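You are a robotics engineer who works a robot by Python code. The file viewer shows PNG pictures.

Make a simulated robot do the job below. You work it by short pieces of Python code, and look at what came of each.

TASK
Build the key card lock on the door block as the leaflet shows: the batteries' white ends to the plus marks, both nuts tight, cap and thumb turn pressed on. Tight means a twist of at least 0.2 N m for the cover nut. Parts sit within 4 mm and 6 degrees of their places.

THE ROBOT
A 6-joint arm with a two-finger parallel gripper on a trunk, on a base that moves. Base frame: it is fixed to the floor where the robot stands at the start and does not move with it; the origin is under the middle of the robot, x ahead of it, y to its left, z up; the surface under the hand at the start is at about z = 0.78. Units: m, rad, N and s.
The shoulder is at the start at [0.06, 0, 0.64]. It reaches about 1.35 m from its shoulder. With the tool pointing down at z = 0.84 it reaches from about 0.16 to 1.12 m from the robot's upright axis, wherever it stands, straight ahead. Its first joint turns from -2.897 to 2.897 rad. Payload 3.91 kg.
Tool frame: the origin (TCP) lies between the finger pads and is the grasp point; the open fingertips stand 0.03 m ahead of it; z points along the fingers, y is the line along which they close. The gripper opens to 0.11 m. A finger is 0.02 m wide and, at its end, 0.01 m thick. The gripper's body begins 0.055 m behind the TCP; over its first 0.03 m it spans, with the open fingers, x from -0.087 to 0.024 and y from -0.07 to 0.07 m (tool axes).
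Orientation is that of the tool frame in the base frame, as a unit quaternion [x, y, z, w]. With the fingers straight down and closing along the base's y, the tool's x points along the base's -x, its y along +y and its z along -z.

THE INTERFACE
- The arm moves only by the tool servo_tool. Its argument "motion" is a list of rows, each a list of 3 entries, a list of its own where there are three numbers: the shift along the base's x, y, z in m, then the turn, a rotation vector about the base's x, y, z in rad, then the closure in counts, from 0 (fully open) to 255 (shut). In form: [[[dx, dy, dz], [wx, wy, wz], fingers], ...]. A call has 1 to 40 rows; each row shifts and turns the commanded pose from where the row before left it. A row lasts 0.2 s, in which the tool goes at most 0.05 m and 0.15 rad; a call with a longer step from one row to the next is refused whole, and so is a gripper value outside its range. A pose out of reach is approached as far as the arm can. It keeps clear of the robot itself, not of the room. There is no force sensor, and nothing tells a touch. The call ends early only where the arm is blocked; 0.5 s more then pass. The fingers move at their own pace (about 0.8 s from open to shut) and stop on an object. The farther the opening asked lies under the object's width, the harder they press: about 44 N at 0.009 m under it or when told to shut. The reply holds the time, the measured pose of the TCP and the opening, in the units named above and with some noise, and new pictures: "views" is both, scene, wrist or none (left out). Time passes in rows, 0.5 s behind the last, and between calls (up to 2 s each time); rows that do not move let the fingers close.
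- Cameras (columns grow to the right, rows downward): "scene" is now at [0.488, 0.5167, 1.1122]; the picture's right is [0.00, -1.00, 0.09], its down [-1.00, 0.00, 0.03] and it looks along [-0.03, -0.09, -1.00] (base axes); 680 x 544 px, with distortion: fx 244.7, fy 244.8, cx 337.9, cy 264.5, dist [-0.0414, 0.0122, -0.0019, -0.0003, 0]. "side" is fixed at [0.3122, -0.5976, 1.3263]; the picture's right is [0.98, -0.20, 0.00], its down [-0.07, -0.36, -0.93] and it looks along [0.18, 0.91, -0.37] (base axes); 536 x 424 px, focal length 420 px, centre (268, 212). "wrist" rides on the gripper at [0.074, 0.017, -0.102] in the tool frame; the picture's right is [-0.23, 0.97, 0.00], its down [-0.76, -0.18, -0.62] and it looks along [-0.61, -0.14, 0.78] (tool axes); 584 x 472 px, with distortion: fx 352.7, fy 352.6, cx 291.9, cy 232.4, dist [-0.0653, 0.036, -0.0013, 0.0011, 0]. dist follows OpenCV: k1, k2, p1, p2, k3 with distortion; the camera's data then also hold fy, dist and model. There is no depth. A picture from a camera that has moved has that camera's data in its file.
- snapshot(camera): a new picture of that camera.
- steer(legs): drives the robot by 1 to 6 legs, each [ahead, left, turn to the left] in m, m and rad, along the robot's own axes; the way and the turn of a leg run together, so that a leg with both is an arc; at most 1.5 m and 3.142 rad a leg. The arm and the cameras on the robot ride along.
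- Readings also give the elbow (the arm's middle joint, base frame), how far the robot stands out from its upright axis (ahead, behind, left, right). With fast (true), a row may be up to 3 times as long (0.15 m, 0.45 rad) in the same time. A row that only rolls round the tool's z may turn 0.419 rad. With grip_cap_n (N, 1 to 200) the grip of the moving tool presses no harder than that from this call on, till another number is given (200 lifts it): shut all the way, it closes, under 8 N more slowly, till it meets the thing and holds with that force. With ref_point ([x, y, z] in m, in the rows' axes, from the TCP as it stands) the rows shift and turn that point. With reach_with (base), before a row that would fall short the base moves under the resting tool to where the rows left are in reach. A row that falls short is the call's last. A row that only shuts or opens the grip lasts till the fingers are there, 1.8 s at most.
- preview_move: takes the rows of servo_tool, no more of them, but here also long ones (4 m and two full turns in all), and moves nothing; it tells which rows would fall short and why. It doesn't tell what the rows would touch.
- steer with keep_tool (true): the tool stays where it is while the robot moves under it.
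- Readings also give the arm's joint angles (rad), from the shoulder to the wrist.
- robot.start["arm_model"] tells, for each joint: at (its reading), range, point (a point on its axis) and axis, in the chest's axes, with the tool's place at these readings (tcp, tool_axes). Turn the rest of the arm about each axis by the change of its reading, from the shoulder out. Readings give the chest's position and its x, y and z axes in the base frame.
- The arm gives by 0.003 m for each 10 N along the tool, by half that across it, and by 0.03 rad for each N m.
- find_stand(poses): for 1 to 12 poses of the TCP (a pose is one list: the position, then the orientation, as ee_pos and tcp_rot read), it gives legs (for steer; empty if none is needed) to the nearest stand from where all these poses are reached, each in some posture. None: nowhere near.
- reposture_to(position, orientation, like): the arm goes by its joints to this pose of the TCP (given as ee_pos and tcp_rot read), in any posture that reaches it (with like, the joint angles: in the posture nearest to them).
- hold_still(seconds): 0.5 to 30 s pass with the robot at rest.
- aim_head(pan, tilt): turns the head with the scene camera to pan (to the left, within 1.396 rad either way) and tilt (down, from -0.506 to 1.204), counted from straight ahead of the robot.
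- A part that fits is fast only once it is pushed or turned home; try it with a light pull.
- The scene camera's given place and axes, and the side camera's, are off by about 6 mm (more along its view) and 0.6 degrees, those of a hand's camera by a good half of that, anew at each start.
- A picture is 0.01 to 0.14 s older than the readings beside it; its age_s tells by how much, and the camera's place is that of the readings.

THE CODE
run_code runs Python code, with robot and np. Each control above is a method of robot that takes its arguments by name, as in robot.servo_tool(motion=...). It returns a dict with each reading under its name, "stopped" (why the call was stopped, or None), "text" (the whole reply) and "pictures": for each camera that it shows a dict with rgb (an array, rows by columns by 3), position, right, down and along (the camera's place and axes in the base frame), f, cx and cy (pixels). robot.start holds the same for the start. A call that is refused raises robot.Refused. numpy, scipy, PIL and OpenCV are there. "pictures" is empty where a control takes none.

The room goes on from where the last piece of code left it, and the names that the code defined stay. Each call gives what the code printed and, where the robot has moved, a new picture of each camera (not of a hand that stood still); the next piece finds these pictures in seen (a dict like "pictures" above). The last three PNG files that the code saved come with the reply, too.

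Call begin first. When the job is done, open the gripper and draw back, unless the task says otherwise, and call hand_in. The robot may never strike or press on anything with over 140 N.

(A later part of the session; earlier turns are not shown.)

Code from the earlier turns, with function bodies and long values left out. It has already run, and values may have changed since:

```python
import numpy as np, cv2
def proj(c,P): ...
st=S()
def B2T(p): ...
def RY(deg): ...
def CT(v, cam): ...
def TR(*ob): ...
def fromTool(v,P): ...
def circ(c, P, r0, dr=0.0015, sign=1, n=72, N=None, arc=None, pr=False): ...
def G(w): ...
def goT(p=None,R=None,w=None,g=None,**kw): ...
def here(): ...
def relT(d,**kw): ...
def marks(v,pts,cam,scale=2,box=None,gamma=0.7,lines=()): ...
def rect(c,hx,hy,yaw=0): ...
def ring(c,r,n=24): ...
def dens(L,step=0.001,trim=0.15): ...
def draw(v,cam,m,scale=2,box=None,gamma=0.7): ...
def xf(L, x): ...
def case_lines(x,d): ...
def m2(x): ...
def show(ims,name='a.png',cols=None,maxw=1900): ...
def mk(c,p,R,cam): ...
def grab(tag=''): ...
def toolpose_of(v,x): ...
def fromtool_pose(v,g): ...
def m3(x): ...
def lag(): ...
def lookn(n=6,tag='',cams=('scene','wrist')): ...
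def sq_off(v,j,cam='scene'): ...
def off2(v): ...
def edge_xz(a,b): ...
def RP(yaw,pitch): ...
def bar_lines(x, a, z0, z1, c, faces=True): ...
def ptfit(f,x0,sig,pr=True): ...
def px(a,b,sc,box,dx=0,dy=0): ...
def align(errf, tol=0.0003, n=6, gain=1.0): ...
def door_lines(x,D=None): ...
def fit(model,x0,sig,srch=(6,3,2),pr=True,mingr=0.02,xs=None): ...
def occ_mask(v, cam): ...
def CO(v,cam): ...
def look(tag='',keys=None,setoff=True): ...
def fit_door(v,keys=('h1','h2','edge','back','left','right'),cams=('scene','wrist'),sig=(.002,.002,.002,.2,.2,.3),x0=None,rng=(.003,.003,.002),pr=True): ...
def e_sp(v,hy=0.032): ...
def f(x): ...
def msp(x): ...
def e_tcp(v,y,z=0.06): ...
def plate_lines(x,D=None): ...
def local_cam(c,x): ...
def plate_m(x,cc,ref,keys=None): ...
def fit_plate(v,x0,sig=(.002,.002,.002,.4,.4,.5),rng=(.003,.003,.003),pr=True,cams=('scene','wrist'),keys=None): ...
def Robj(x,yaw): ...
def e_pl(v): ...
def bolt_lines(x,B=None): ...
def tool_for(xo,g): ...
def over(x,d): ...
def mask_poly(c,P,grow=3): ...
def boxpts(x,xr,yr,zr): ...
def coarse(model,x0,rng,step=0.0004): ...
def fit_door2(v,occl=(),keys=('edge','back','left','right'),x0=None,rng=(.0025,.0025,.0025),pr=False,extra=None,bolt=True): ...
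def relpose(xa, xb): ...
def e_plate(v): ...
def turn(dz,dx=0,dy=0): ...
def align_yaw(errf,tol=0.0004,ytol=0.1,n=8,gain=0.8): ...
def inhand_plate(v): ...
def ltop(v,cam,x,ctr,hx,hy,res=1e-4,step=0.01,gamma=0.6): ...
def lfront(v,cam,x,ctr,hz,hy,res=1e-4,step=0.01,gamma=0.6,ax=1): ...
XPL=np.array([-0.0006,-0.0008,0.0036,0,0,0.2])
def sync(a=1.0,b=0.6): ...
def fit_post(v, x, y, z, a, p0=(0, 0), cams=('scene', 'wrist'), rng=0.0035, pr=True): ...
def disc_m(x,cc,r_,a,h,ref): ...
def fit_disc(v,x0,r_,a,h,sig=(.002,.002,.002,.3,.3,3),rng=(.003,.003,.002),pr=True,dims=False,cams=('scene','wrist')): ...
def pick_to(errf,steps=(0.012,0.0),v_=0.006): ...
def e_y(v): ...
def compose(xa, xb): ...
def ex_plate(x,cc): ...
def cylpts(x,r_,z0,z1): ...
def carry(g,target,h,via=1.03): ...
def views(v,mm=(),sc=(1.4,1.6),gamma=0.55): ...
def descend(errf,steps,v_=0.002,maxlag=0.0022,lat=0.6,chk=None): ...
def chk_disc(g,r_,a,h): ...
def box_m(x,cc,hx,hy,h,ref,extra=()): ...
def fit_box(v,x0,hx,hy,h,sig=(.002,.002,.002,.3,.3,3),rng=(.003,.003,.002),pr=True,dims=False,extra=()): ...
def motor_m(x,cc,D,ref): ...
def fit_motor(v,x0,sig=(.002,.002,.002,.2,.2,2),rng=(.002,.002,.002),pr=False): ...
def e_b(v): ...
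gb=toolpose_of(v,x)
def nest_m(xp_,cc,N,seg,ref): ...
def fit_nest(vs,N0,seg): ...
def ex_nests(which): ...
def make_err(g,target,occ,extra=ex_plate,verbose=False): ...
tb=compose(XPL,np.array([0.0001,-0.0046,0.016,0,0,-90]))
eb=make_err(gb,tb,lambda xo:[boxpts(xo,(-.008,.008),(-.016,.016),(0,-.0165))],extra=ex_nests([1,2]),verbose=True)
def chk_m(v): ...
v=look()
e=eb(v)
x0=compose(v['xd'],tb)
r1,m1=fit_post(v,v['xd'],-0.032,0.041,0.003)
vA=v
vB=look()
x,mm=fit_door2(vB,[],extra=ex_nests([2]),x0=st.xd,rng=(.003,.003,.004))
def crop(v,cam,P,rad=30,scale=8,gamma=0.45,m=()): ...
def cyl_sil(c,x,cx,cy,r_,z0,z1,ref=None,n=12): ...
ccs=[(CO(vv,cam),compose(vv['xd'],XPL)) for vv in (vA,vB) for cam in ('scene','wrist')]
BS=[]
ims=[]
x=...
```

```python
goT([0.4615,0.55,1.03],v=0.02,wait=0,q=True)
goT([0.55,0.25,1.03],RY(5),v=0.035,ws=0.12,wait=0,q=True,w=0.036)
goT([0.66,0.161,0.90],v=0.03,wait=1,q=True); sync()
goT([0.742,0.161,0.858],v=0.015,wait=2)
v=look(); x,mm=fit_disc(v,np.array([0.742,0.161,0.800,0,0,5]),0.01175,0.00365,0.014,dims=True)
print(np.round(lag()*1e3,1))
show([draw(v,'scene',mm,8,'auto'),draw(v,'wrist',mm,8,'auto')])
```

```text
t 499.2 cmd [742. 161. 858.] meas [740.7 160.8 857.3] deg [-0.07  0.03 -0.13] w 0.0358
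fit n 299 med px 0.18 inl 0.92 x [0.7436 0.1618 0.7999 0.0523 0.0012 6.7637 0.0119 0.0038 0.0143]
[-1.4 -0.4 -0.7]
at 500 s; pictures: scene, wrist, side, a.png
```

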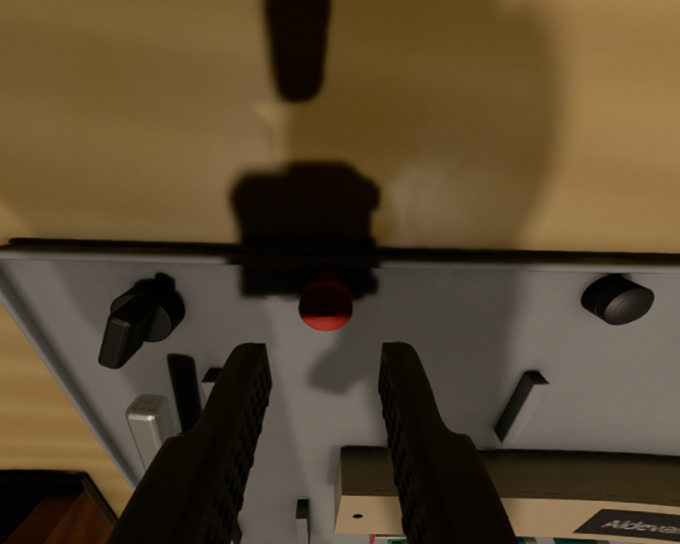

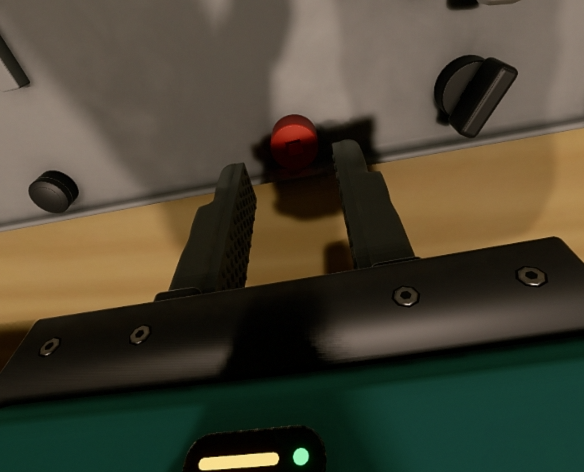

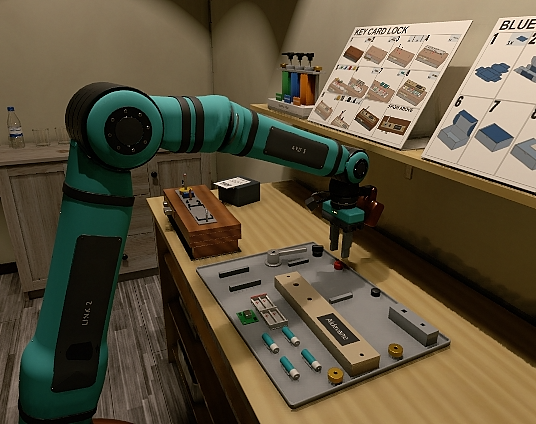

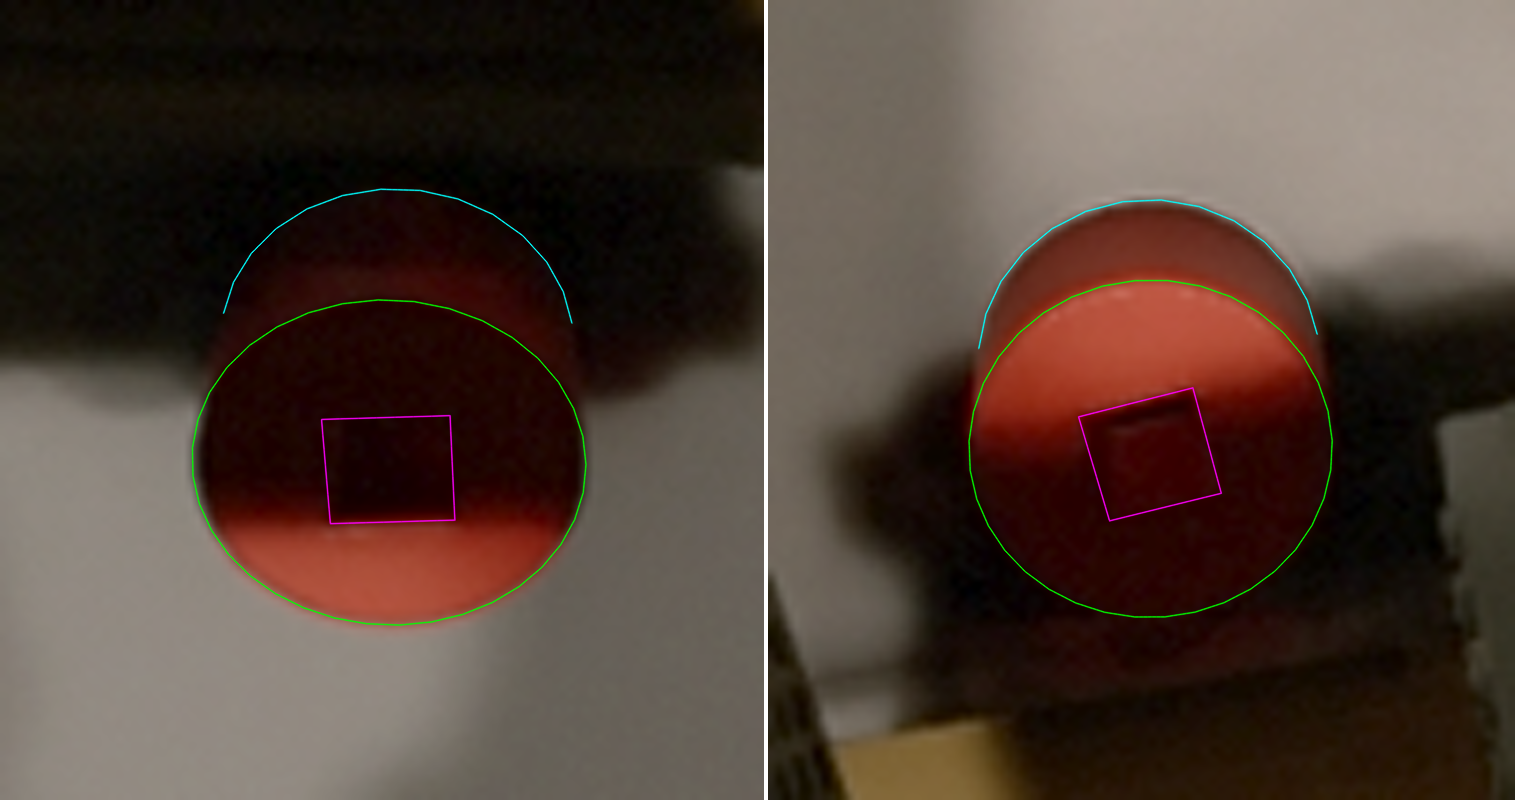

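```python
RC=(0.0119,0.0037,0.0142)
st.xc=x[:6].copy()
goT(R=RY(6.5),wait=1,q=True)
def e_cam(v):
    x,mm=fit_disc(v,np.r_[st.xc[:3],0,0,6.5],*RC,pr=False); st.xc=x; v['mm']=mm
    return x[:3]+[0,0,0.0293-0.009]-B2T(v['p'])
v,e=pick_to(e_cam)
if max(abs(e[:2]))>0.0006: relT([e[0]*.8,e[1]*.8,0],wait=1,q=True); v=look(); print(e_cam(v)*1e3)
goT(g=255,wait=5,grip_cap_n=25)
relT([0,0,0.02],v=0.005,wait=1,q=True)
relT([-0.06,0,0.02],v=0.02,wait=2)
v=look(); g0=(np.array([0,0,0.0203]),None)
x0=np.r_[B2T(v['p'])-[0,0,0.0203],0,0,6.5]
x,mm=fit_disc(v,x0,*RC,sig=(.002,.002,.002,2,2,3)); gc=toolpose_of(v,x); print(gc)
show([draw(v,'scene',mm,8,'auto',0.5),draw(v,'wrist',mm,8,'auto',0.5)])
```

```text
err [  1.8   0.6 -38.1]
   err [ -0.5   0.3 -12.2]
   err [ 0.5 -0.6 -0.3]
[-0.6283 -0.2418  0.2214]
t 506.5 cmd [743.7 161.5 819.7] meas [742.2 160.  819.2] deg [-0.01 -0.11  0.26] w 0.0228
t 509.1 cmd [683.7 161.5 859.7] meas [681.9 160.7 858.8] deg [-0.22  0.24  0.14] w 0.0228
fit n 217 med px 0.28 inl 0.9 x [ 0.6828  0.1612  0.8392 -0.2682  0.2604  5.9542]
(array([ 0.0008, -0.0001,  0.0206]), array([[-0.9999, -0.012 , -0.0002],
       [-0.012 ,  0.9999,  0.0011],
       [ 0.0002,  0.0011, -1.    ]]))
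at 509 s; pictures: scene, wrist, side, a.png
```

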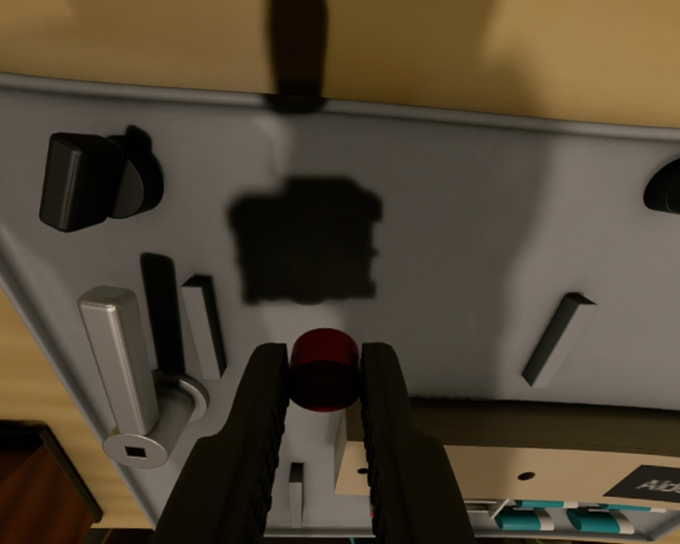

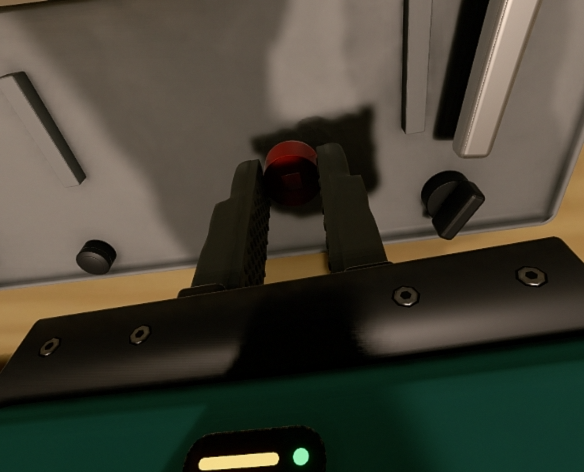

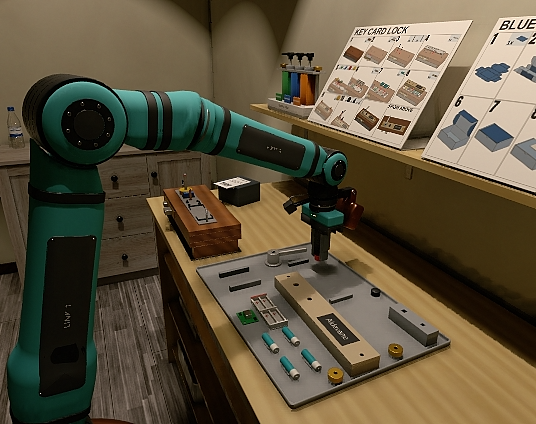

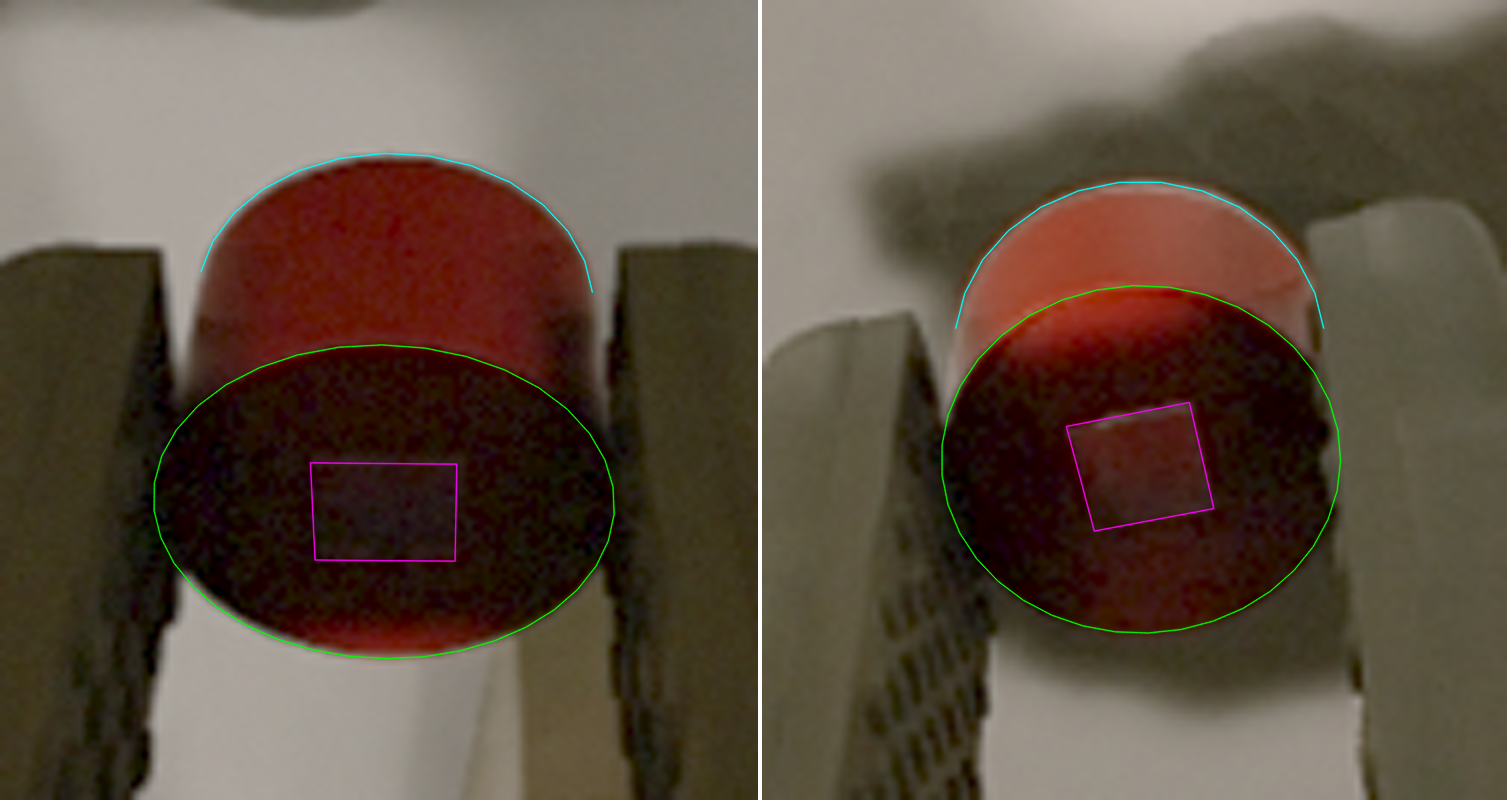

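```python
tc=np.array([-0.0001,-0.0323,0.0182,0,0,-90.5])
carry(gc,tc,0.050)
ec=make_err(gc,tc,lambda xo:[cylpts(xo,0.0125,0,-0.0145)],extra=ex_nests([2]),verbose=True)
v,e,ok=align(ec,tol=0.0008,gain=0.7)
r1,m1=fit_post(v,v['xd'],-0.032,0.041,0.003,cams=('scene',))
views(v,m1)
```

```text
t 518.6 cmd [459.8 582.9 955. ] meas [459.1 584.7 954.3] deg [-0.29  0.26 -0.08] w 0.0228
   rot [-0.49 -0.16 -0.02] q [824.     0.21   0.88]
   err mm [  3.14   0.27 -48.08]
   rot [-0.42 -0.19 -0.04] q [820.     0.23   0.87]
   err mm [  0.81   0.71 -47.3 ]
   rot [-0.44 -0.17 -0.03] q [824.     0.23   0.88]
   err mm [  0.5    0.22 -48.19]
post top [-0.4  -4.12 40.23] [-0.2  0.3 -3. ] [52.    0.15  0.88]
at 521 s; pictures: scene, wrist, side, a.png
```

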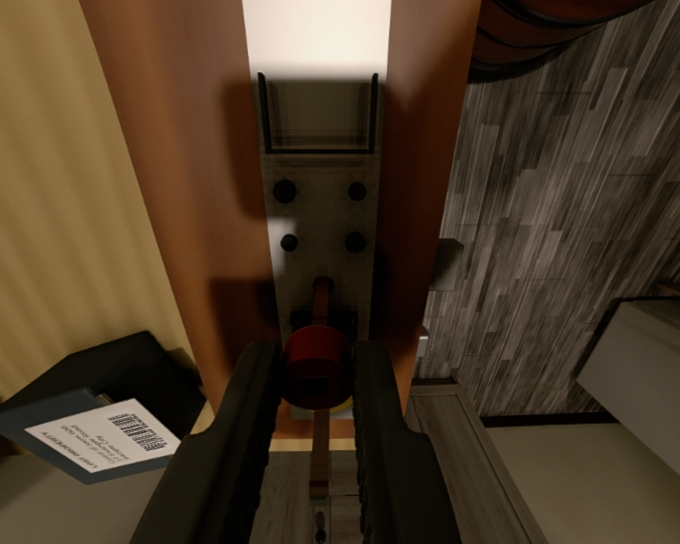

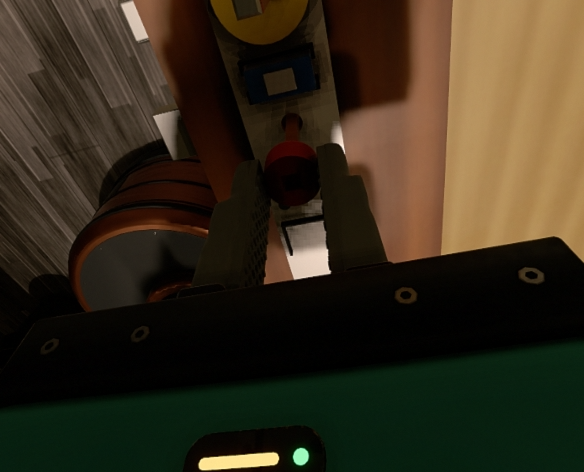

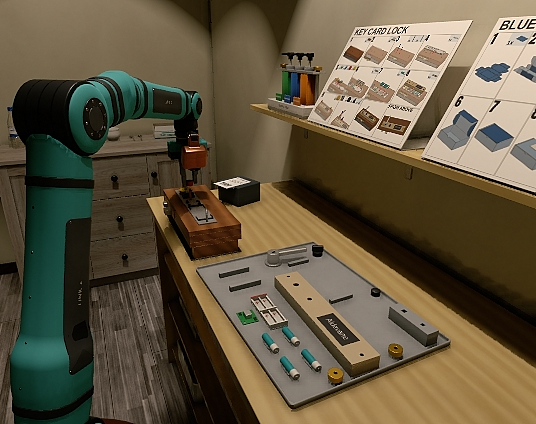

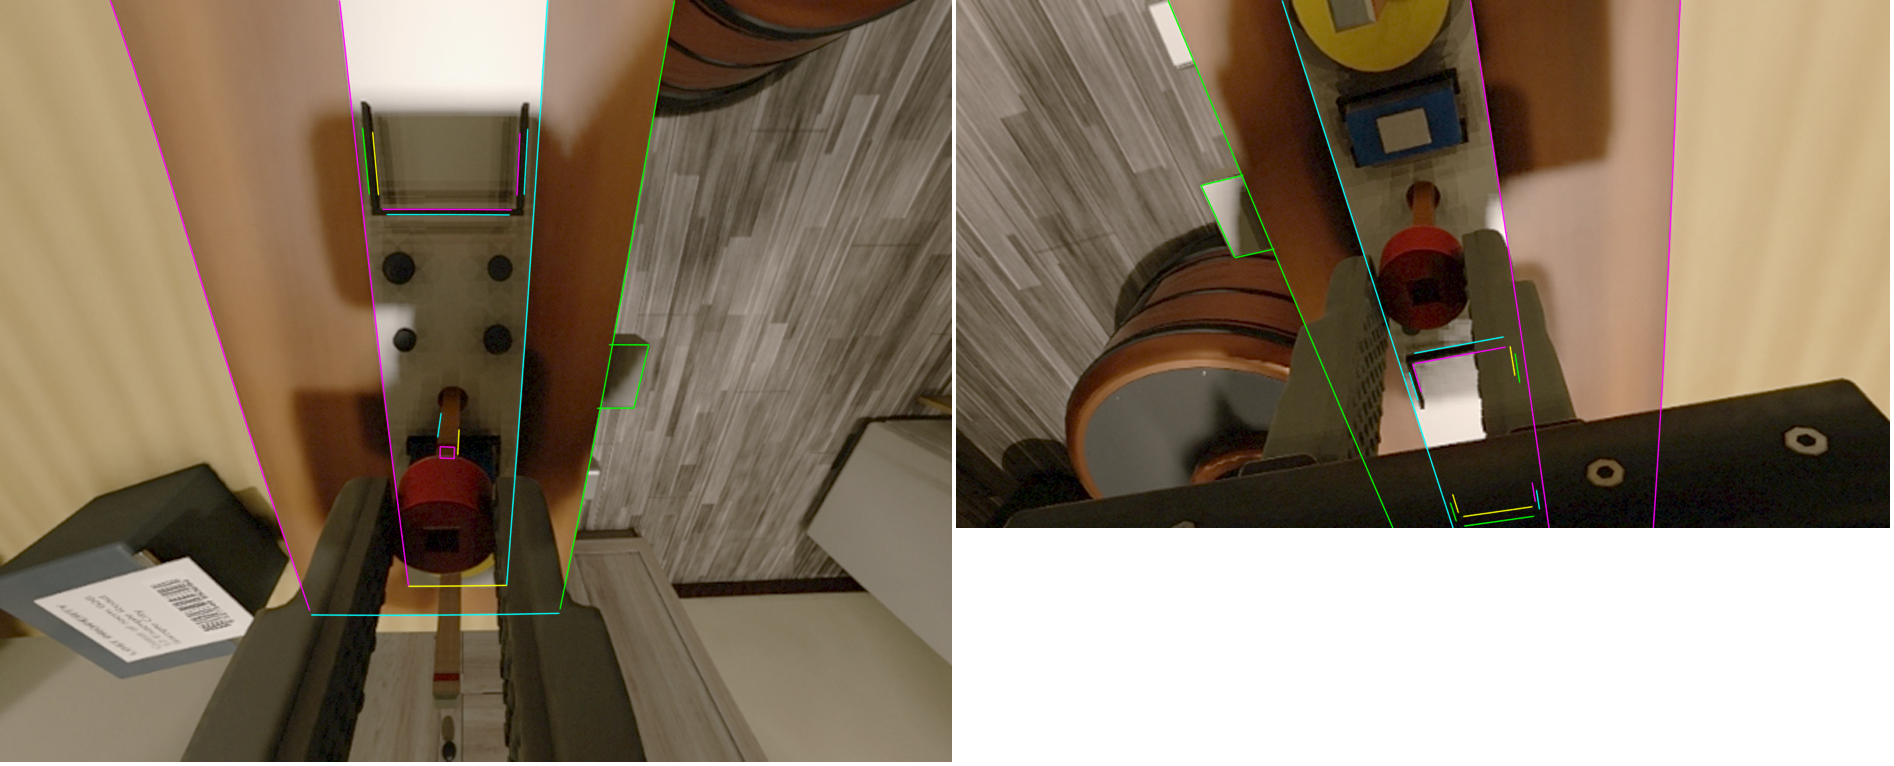

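```python
ec=make_err(gc,tc,lambda xo:[cylpts(xo,0.0125,0,-0.0145)],extra=ex_nests([2]))
v,e,ok=descend(ec,[0.008])
v,e,ok=align(ec,tol=0.0004,gain=0.6)
ck=chk_disc(gc,*RC)
if ok:
    v,e,ok=descend(ec,[0.002,0.002,0.002,0.002],chk=ck,lat=0.4)
views(v,v.get('mh',[]))
```

```text
down 8.0: err mm [  0.54   0.42 -40.25] lag 0.1 w 0.0228
   err mm [  0.58   0.43 -40.24]
   err mm [  0.57   0.45 -40.23]
   err mm [ -0.56  -0.15 -40.67]
   err mm [ -0.69   0.19 -40.14]
   err mm [  0.22   0.39 -40.6 ]
   down 2.0: err mm [  0.61   0.23 -38.05] lag -0.6 w 0.0228
   down 2.0: err mm [  0.29  -0.05 -35.86] lag -0.5 w 0.0228
   down 2.0: err mm [  0.06  -0.28 -34.87] lag 0.8 w 0.0228
   down 2.0: err mm [ -0.16   0.23 -32.52] lag 0.0 w 0.0228
at 532 s; pictures: scene, wrist, side, a.png
```

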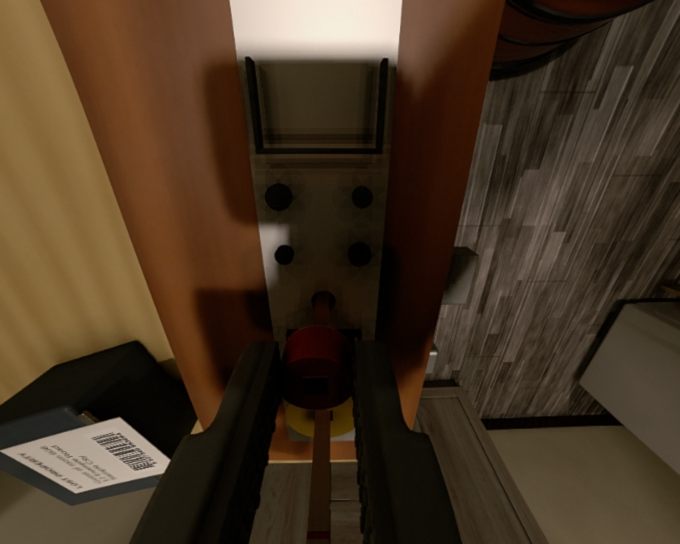

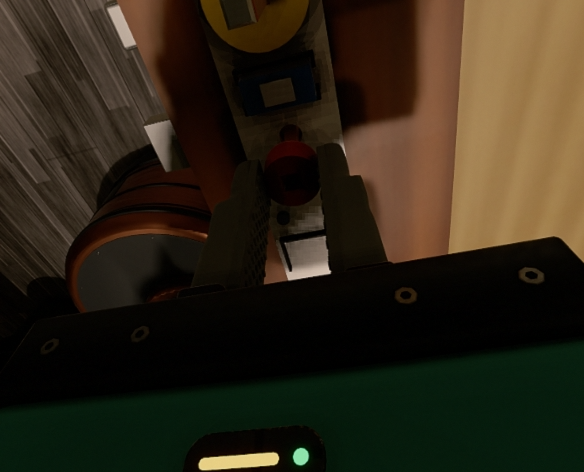

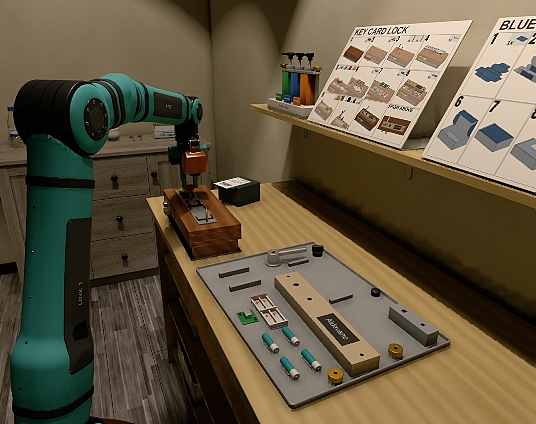

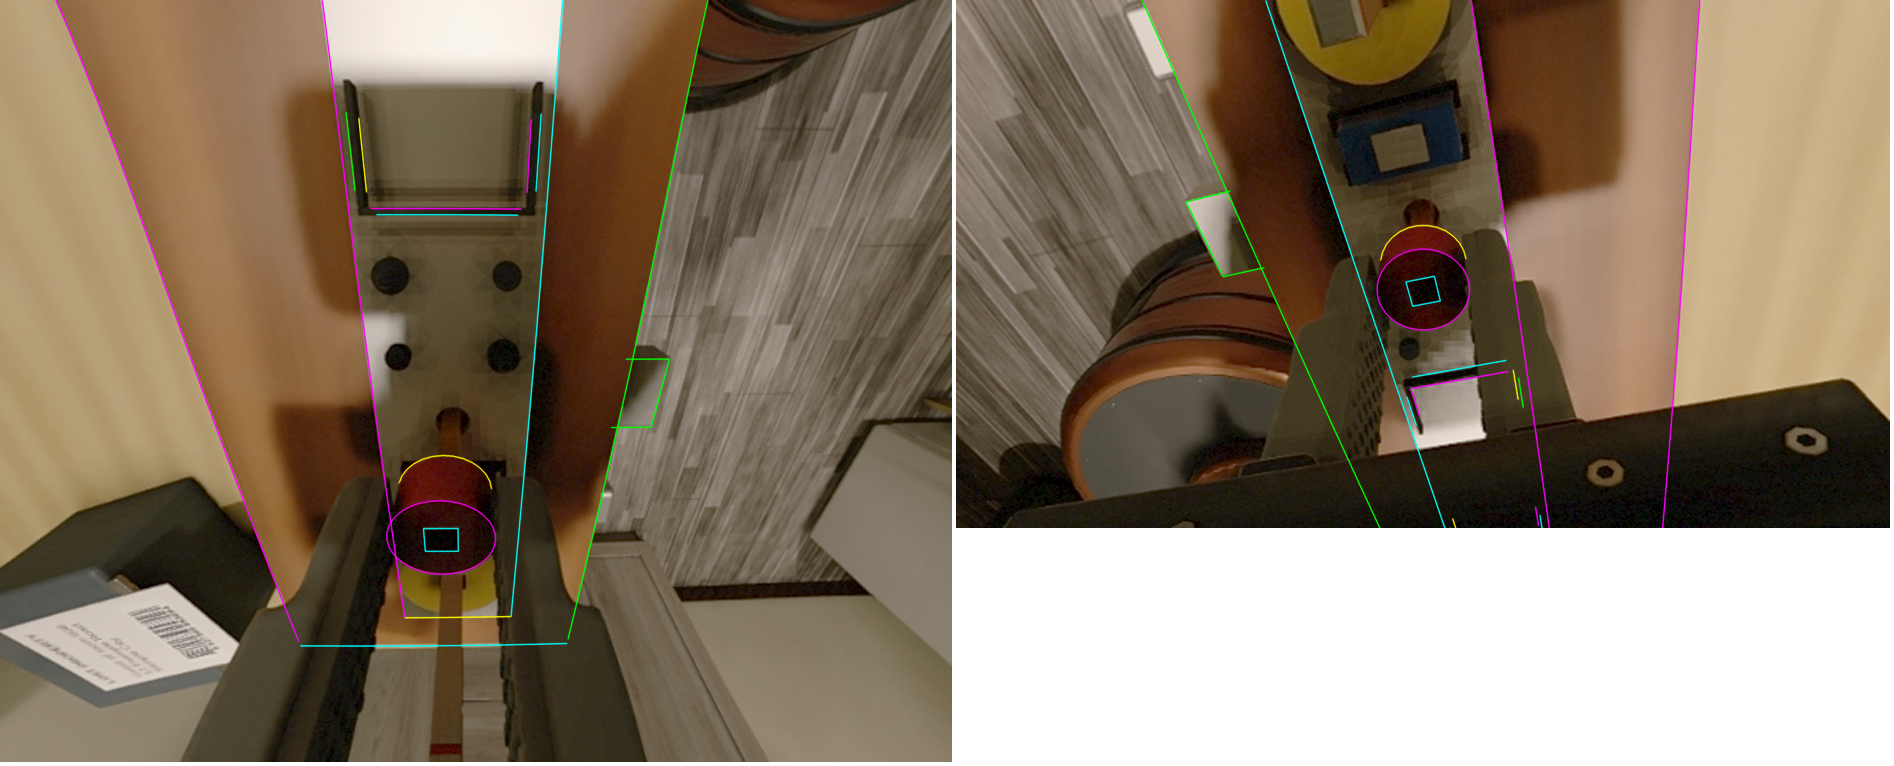

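```python
v,e,ok=descend(ec,[0.004,0.006,0.008,0.008,0.004,None],chk=ck,lat=0.5)
if ok and e[2]>-0.0015:
    goT(w=0.032,wait=3)
    relT([0,0,0.06],v=0.008,wait=2)
    v=look(); x,mm=fit_door2(v,[],extra=ex_nests([2]),x0=st.xd,rng=(.003,.003,.004)); v['xd']=x; v['mm']=mm
    xx,m2=fit_disc(v,compose(x,tc),*RC,sig=(.002,.002,.002,2,2,3)); print(np.round(relpose(xx,x)*[1e3,1e3,1e3,1,1,1],2))
    r1,m1=fit_post(v,v['xd'],-0.032,0.041,0.003)
    views(v,m2+m1)
else: views(v,v.get('mh',[]))
```

```text
down 4.0: err mm [ -0.4   -0.38 -28.37] lag -0.2 w 0.0228
   down 6.0: err mm [ -0.69   0.5  -22.19] lag -0.3 w 0.0228
   down 8.0: err mm [ -0.28   0.33 -14.57] lag 0.2 w 0.0228
   rot [-0.52 -0.22  0.05] q [627.     0.3    0.74]
   down 8.0: err mm [-0.    0.02 -6.08] lag -0.4 w 0.0228
   down 4.0: err mm [-0.1   1.42 -2.86] lag 0.6 w 0.0228
   rot [-0.42 -0.2   0.05] q [623.     0.39   0.73]
   down 3.2: err mm [-0.31  0.93  0.3 ] lag 0.3 w 0.0228
t 542.3 cmd [462.5 585.4 905.8] meas [460.4 585.3 906.3] deg [-0.29  0.26 -0.08] w 0.0315
t 544.6 cmd [462.5 585.4 965.8] meas [462.  584.8 966. ] deg [-0.29  0.26 -0.08] w 0.0315
fit n 293 med px 0.36 inl 0.73 x [  0.463    0.5861   0.885    1.1111   0.2271 -93.265 ]
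[  0.16 -32.03  17.84   1.03   0.49 -92.97]
post top [-0.19 -0.13 41.08] [ 0.4 -0.5 -1.5] [112.     0.19   0.86]
at 545 s; pictures: scene, wrist, side, a.png
```

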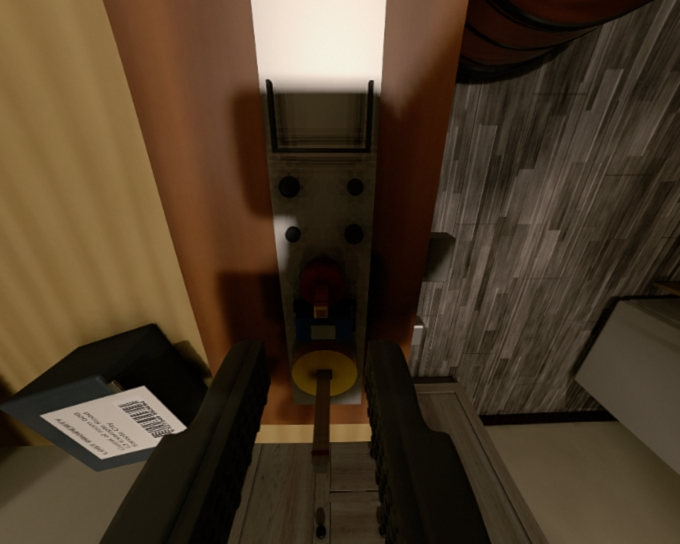

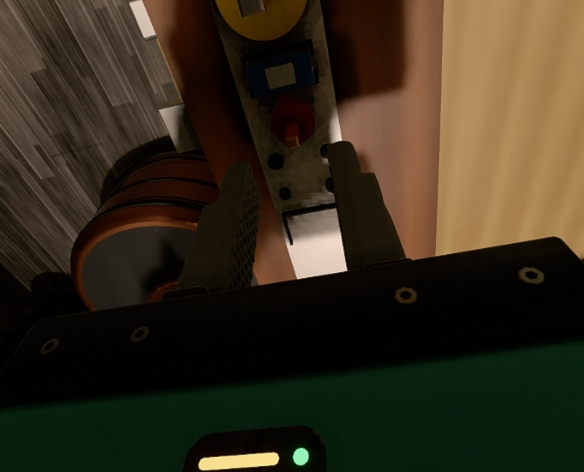

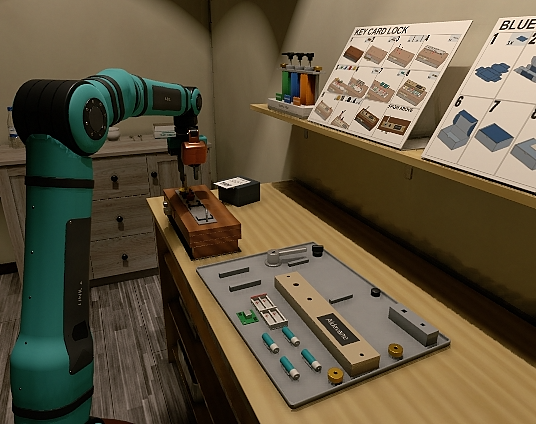

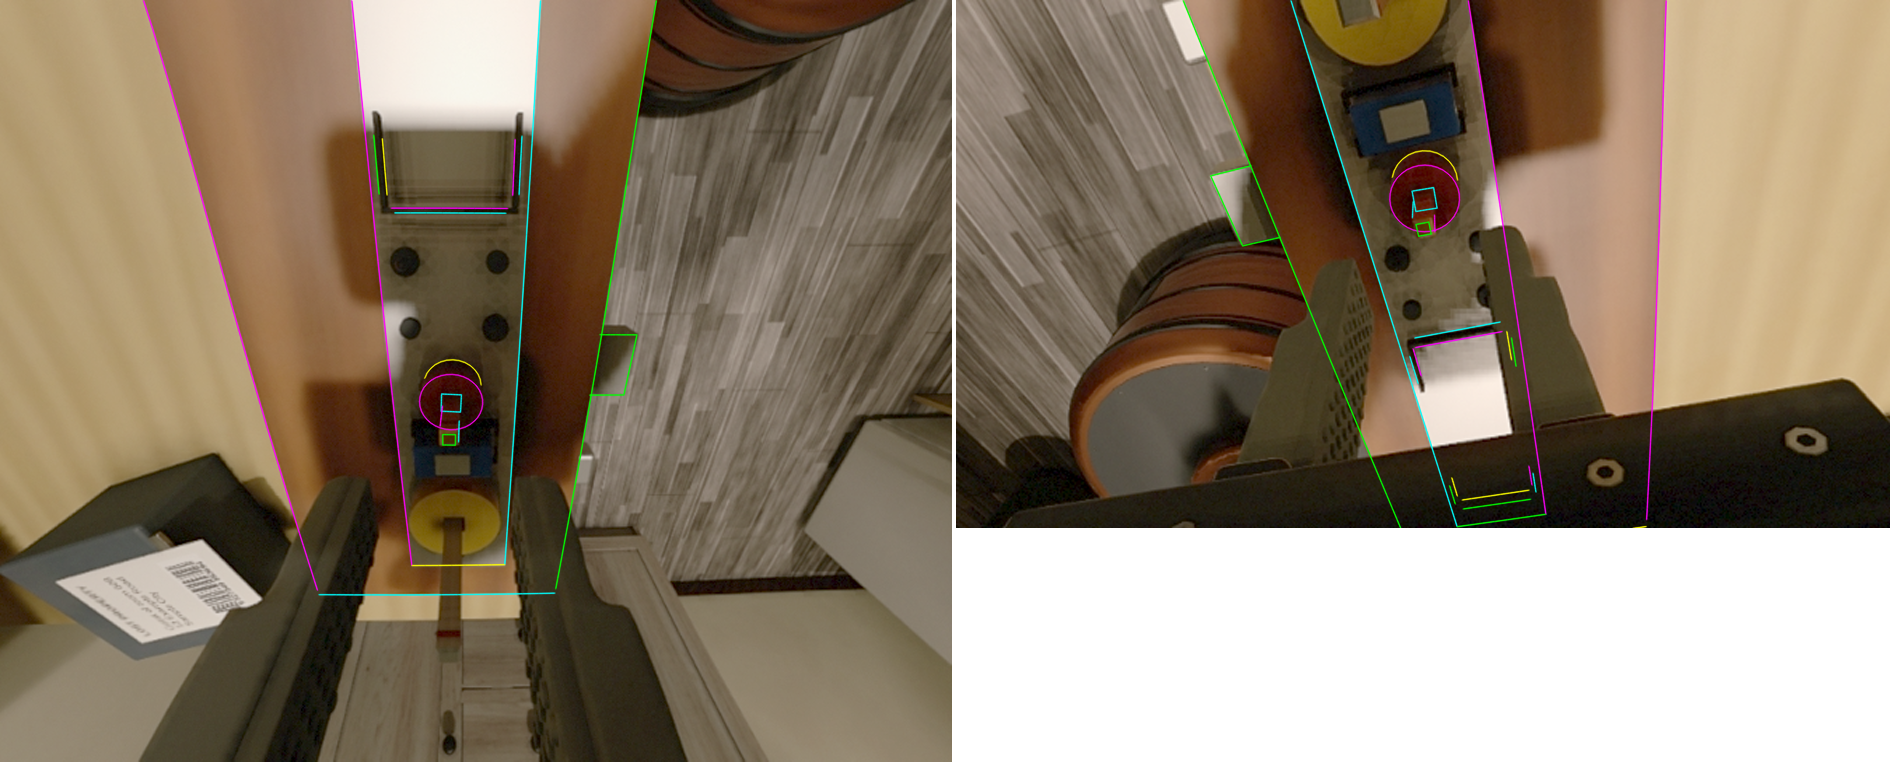

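```python
goT([0.4615,0.56,1.03],v=0.02,wait=0,q=True)
goT([0.448,0.20,1.0],RY(-90.7),v=0.035,ws=0.12,wait=0,q=True,w=0.020)
goT([0.448,0.0517,0.90],v=0.03,wait=1,q=True); sync()
goT([0.448,0.0517,0.850],v=0.015,wait=2)
v=look()
x=np.array([0.448,0.0517,0.788,0,0,-0.7])
mm=[(CO(v,cam),xf(L,x)) for cam in ('scene','wrist') for L in (rect([0,0,0],.018,.022),ring([.012,.016,0],.003),ring([-.012,-.016,0],.003),rect([0,0,.01],.006,.008))]
show([draw(v,'scene',mm,8,'auto',0.5),draw(v,'wrist',mm,8,'auto',0.5)])
```

```text
t 552.2 cmd [448.   51.7 850. ] meas [448.   50.  849.2] deg [-0.05  0.1   0.05] w 0.0192
at 553 s; pictures: scene, wrist, side, a.png
```

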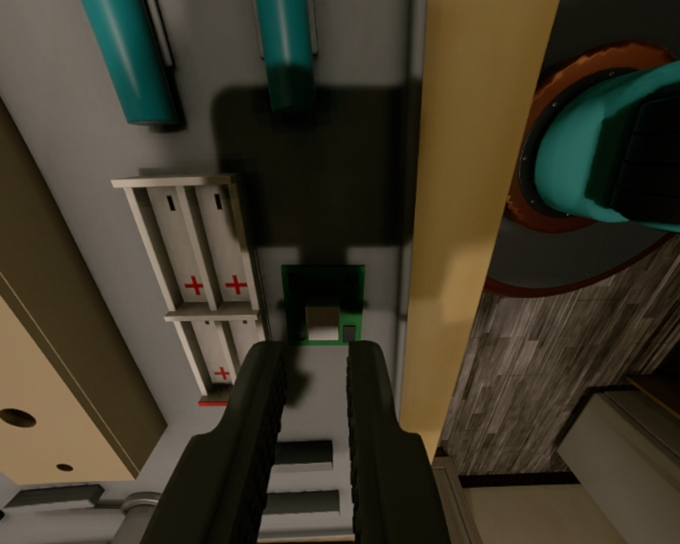

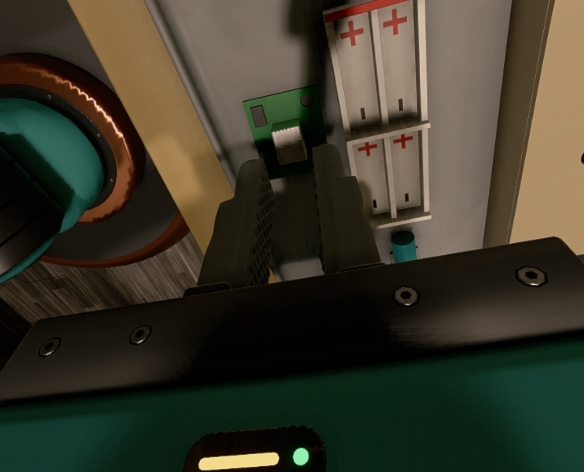

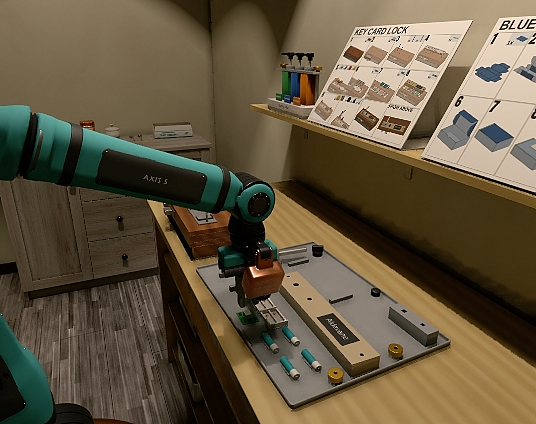

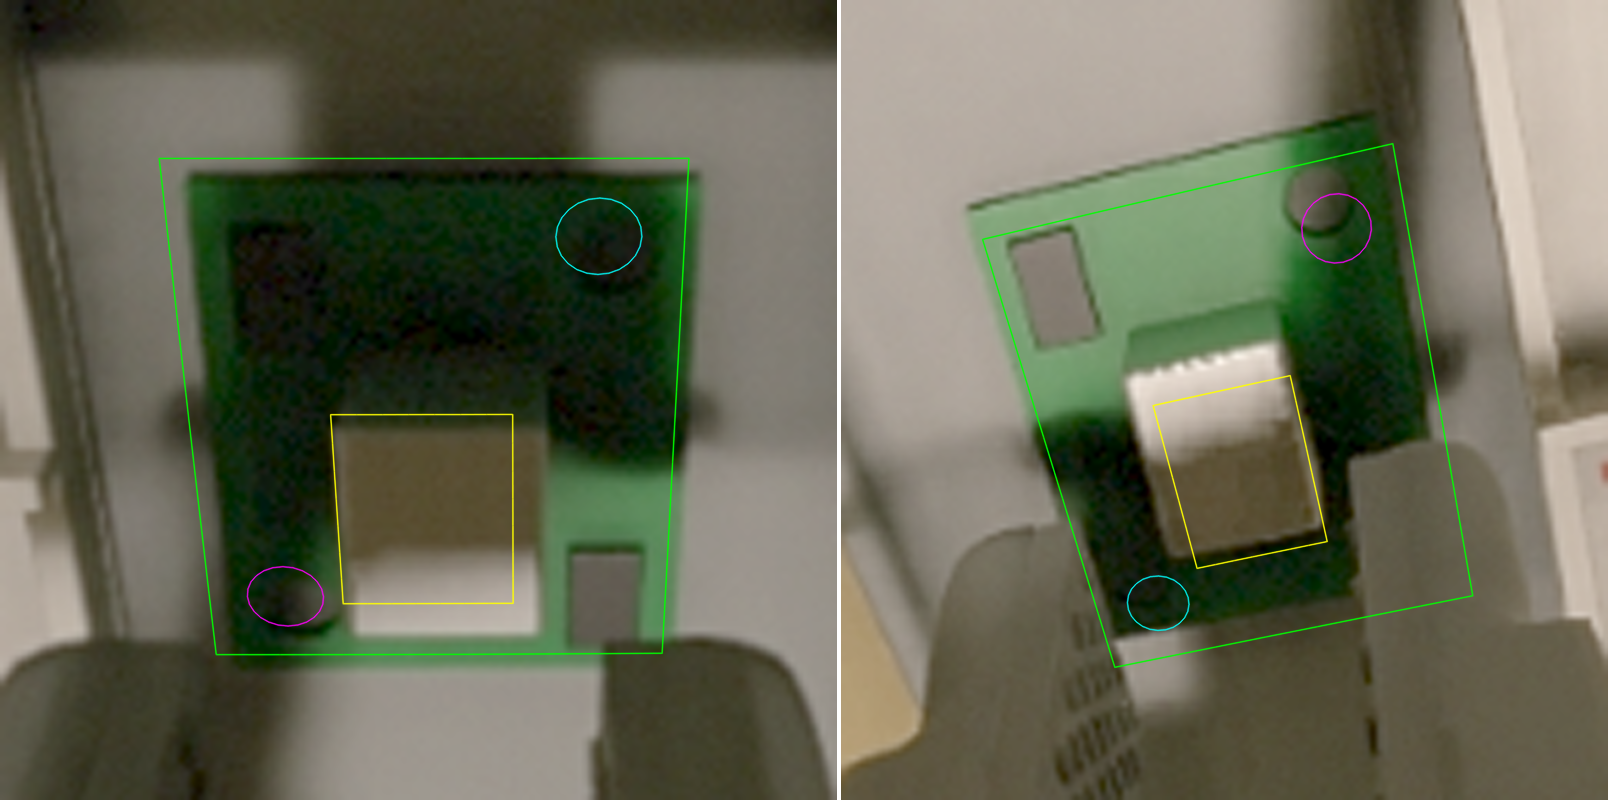

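```python
def pcb_m(x,cc,D,hole=True):
    hx,hy,cx,cy,ch,hr=D
    Ls=[rect([0,0,0],hx,hy),rect([0,0,ch],cx,cy)]+([ring([.012,.016,0],hr,12),ring([-.012,-.016,0],hr,12)] if hole else [])
    return [(c,xf(L,x)) for c in cc for L in Ls]
cc=[CO(v,cam) for cam in ('scene','wrist')]
x0=np.r_[0.4465,0.054,0.789,0,0,-0.7,.0172,.022,.007,.0085,.010,.003]
m=lambda x:pcb_m(x[:6],cc,x[6:])
x=coarse(m,x0,(.002,.002,.002),0.0004); x=fit(m,x,[.002,.002,.002,.3,.3,2,.001,.001,.001,.001,.002,.0005],srch=(4,3,2,2))
PD=x[6:].copy(); st.xp=x[:6].copy(); mm=m(x)
show([draw(v,'scene',mm,8,'auto',0.4),draw(v,'wrist',mm,8,'auto',0.4)])
```

```text
fit n 420 med px 0.16 inl 0.85 x [ 0.4469  0.054   0.7865  0.3048  0.084  -0.917   0.0181  0.0226  0.007   0.0089  0.0113  0.0033]
at 553 s; pictures: a.png
```

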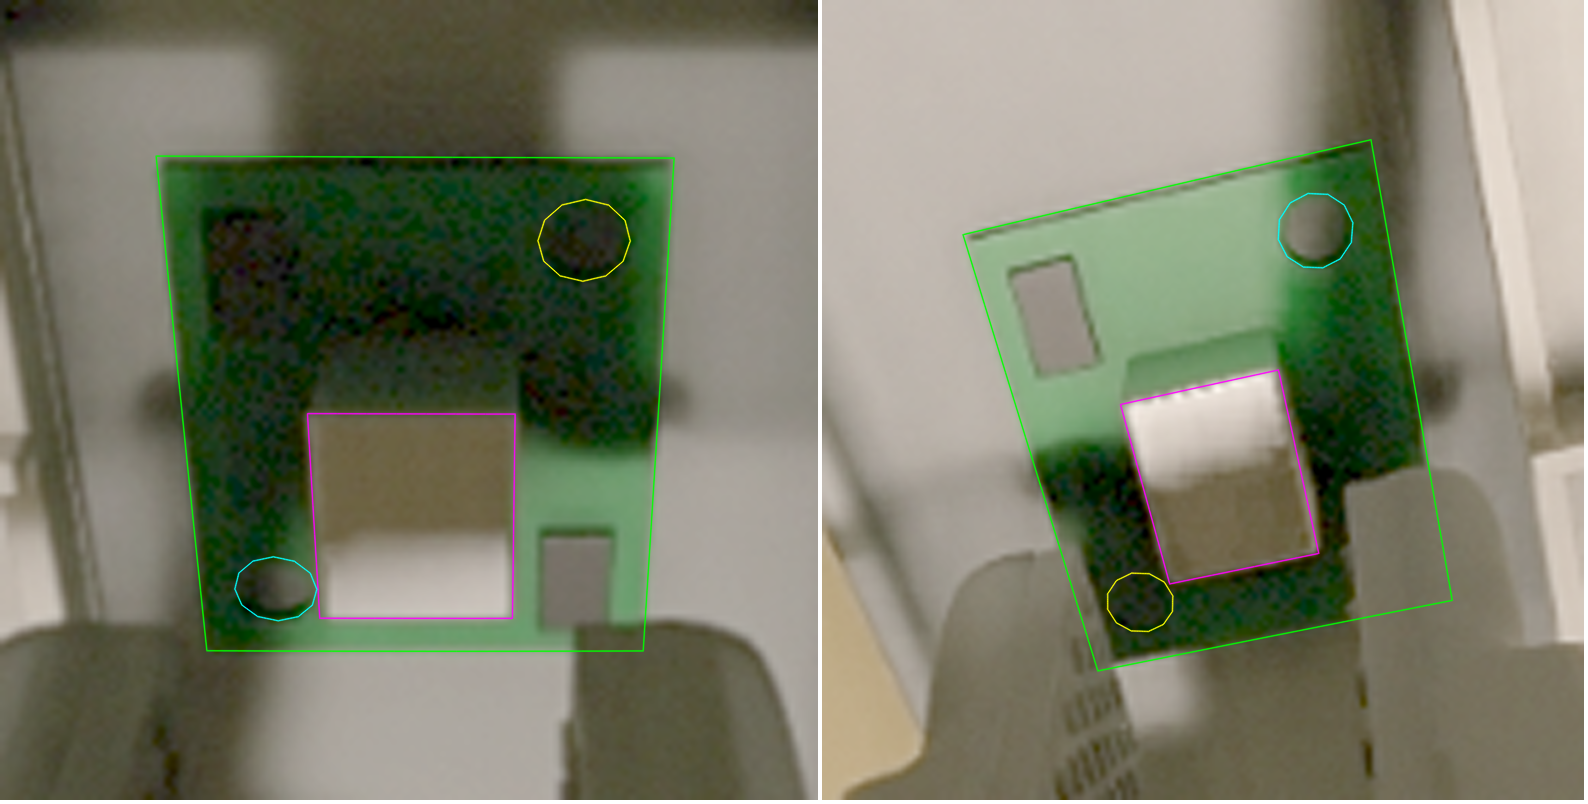

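```python
def pcb_m(x,cc,ref,ch=0.010,hole=True):
    out=[]; hx,hy,t=.018,.022,.0018
    for c in cc:
        C=local_cam(c,ref)
        for s_ in (1,-1):
            z=-t if C[0]*s_>hx else 0; out.append((c,xf([[s_*hx,hy,z],[s_*hx,-hy,z]],x)))
            z=-t if C[1]*s_>hy else 0; out.append((c,xf([[hx,s_*hy,z],[-hx,s_*hy,z]],x)))
            if hole: out.append((c,xf(ring([s_*.012,s_*.016,0],.0032,12),x)))
        out.append((c,xf(rect([0,0,ch],.007,.0089),x)))
    return out
def fit_pcb(v,x0,sig=(.002,.002,.002,.3,.3,2),rng=(.002,.002,.002),pr=False):
    cc=[CO(v,cam) for cam in ('scene','wrist')]; m=lambda x:pcb_m(x,cc,x0)
    x=coarse(m,x0,rng,0.0004); x=fit(m,x,sig,srch=(3,2,2),pr=pr); return x,m(x)
st.xp[2]=0.7878
def e_pcb(v):
    x,mm=fit_pcb(v,np.r_[st.xp[:3],0,0,-0.9],pr=True); st.xp=x; v['mm']=mm
    return x[:3]+[0,0,0.0293+0.003]-B2T(v['p'])
goT(R=RY(-90.9),w=0.022,wait=2,q=True)
v,e=pick_to(e_pcb)
if max(abs(e[:2]))>0.0007: relT([e[0]*.7,e[1]*.7,0],wait=1,q=True); v=look(); print(e_pcb(v)*1e3)
goT(g=255,wait=5,grip_cap_n=20)
relT([0,0,0.015],v=0.005,wait=1,q=True)
relT([0,0,0.035],v=0.015,wait=2)
v=look(); x0=np.r_[B2T(v['p'])-[0,0,0.0323],0,0,-0.9]
x,mm=fit_pcb(v,x0,sig=(.002,.002,.002,2,2,3),pr=True); gp=toolpose_of(v,x); print(gp)
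show([draw(v,'scene',mm,8,'auto',0.4),draw(v,'wrist',mm,8,'auto',0.4)])
```

```text
fit n 437 med px 0.34 inl 0.85 x [ 0.4471  0.0536  0.7873 -0.0253  0.1764 -1.0404]
   err [ -0.9   1.9 -30.4]
fit n 362 med px 0.32 inl 0.8 x [ 0.4478  0.0537  0.7879 -0.1739 -0.0878 -1.0241]
   err [  0.7   0.1 -11.5]
fit n 350 med px 0.37 inl 0.67 x [ 0.4476  0.0539  0.7879  0.7166 -0.3358 -0.9125]
   err [-0.2  0.2 -0. ]
t 558.5 cmd [447.8  53.7 820.2] meas [446.8  51.8 820.2] deg [-0.48  0.05  0.1 ] w 0.013
t 560.6 cmd [447.8  53.7 870.2] meas [447.5  50.6 868.8] deg [-0.48  0.05  0.1 ] w 0.013
fit n 190 med px 0.27 inl 0.79 x [ 0.4477  0.0537  0.838   1.3441 -0.8531 -0.7967]
(array([ 0.0002, -0.    ,  0.0322]), array([[-0.0002,  0.9995, -0.032 ],
       [ 0.9999, -0.0003, -0.0155],
       [-0.0156, -0.032 , -0.9994]]))
at 561 s; pictures: scene, wrist, side, a.png
```

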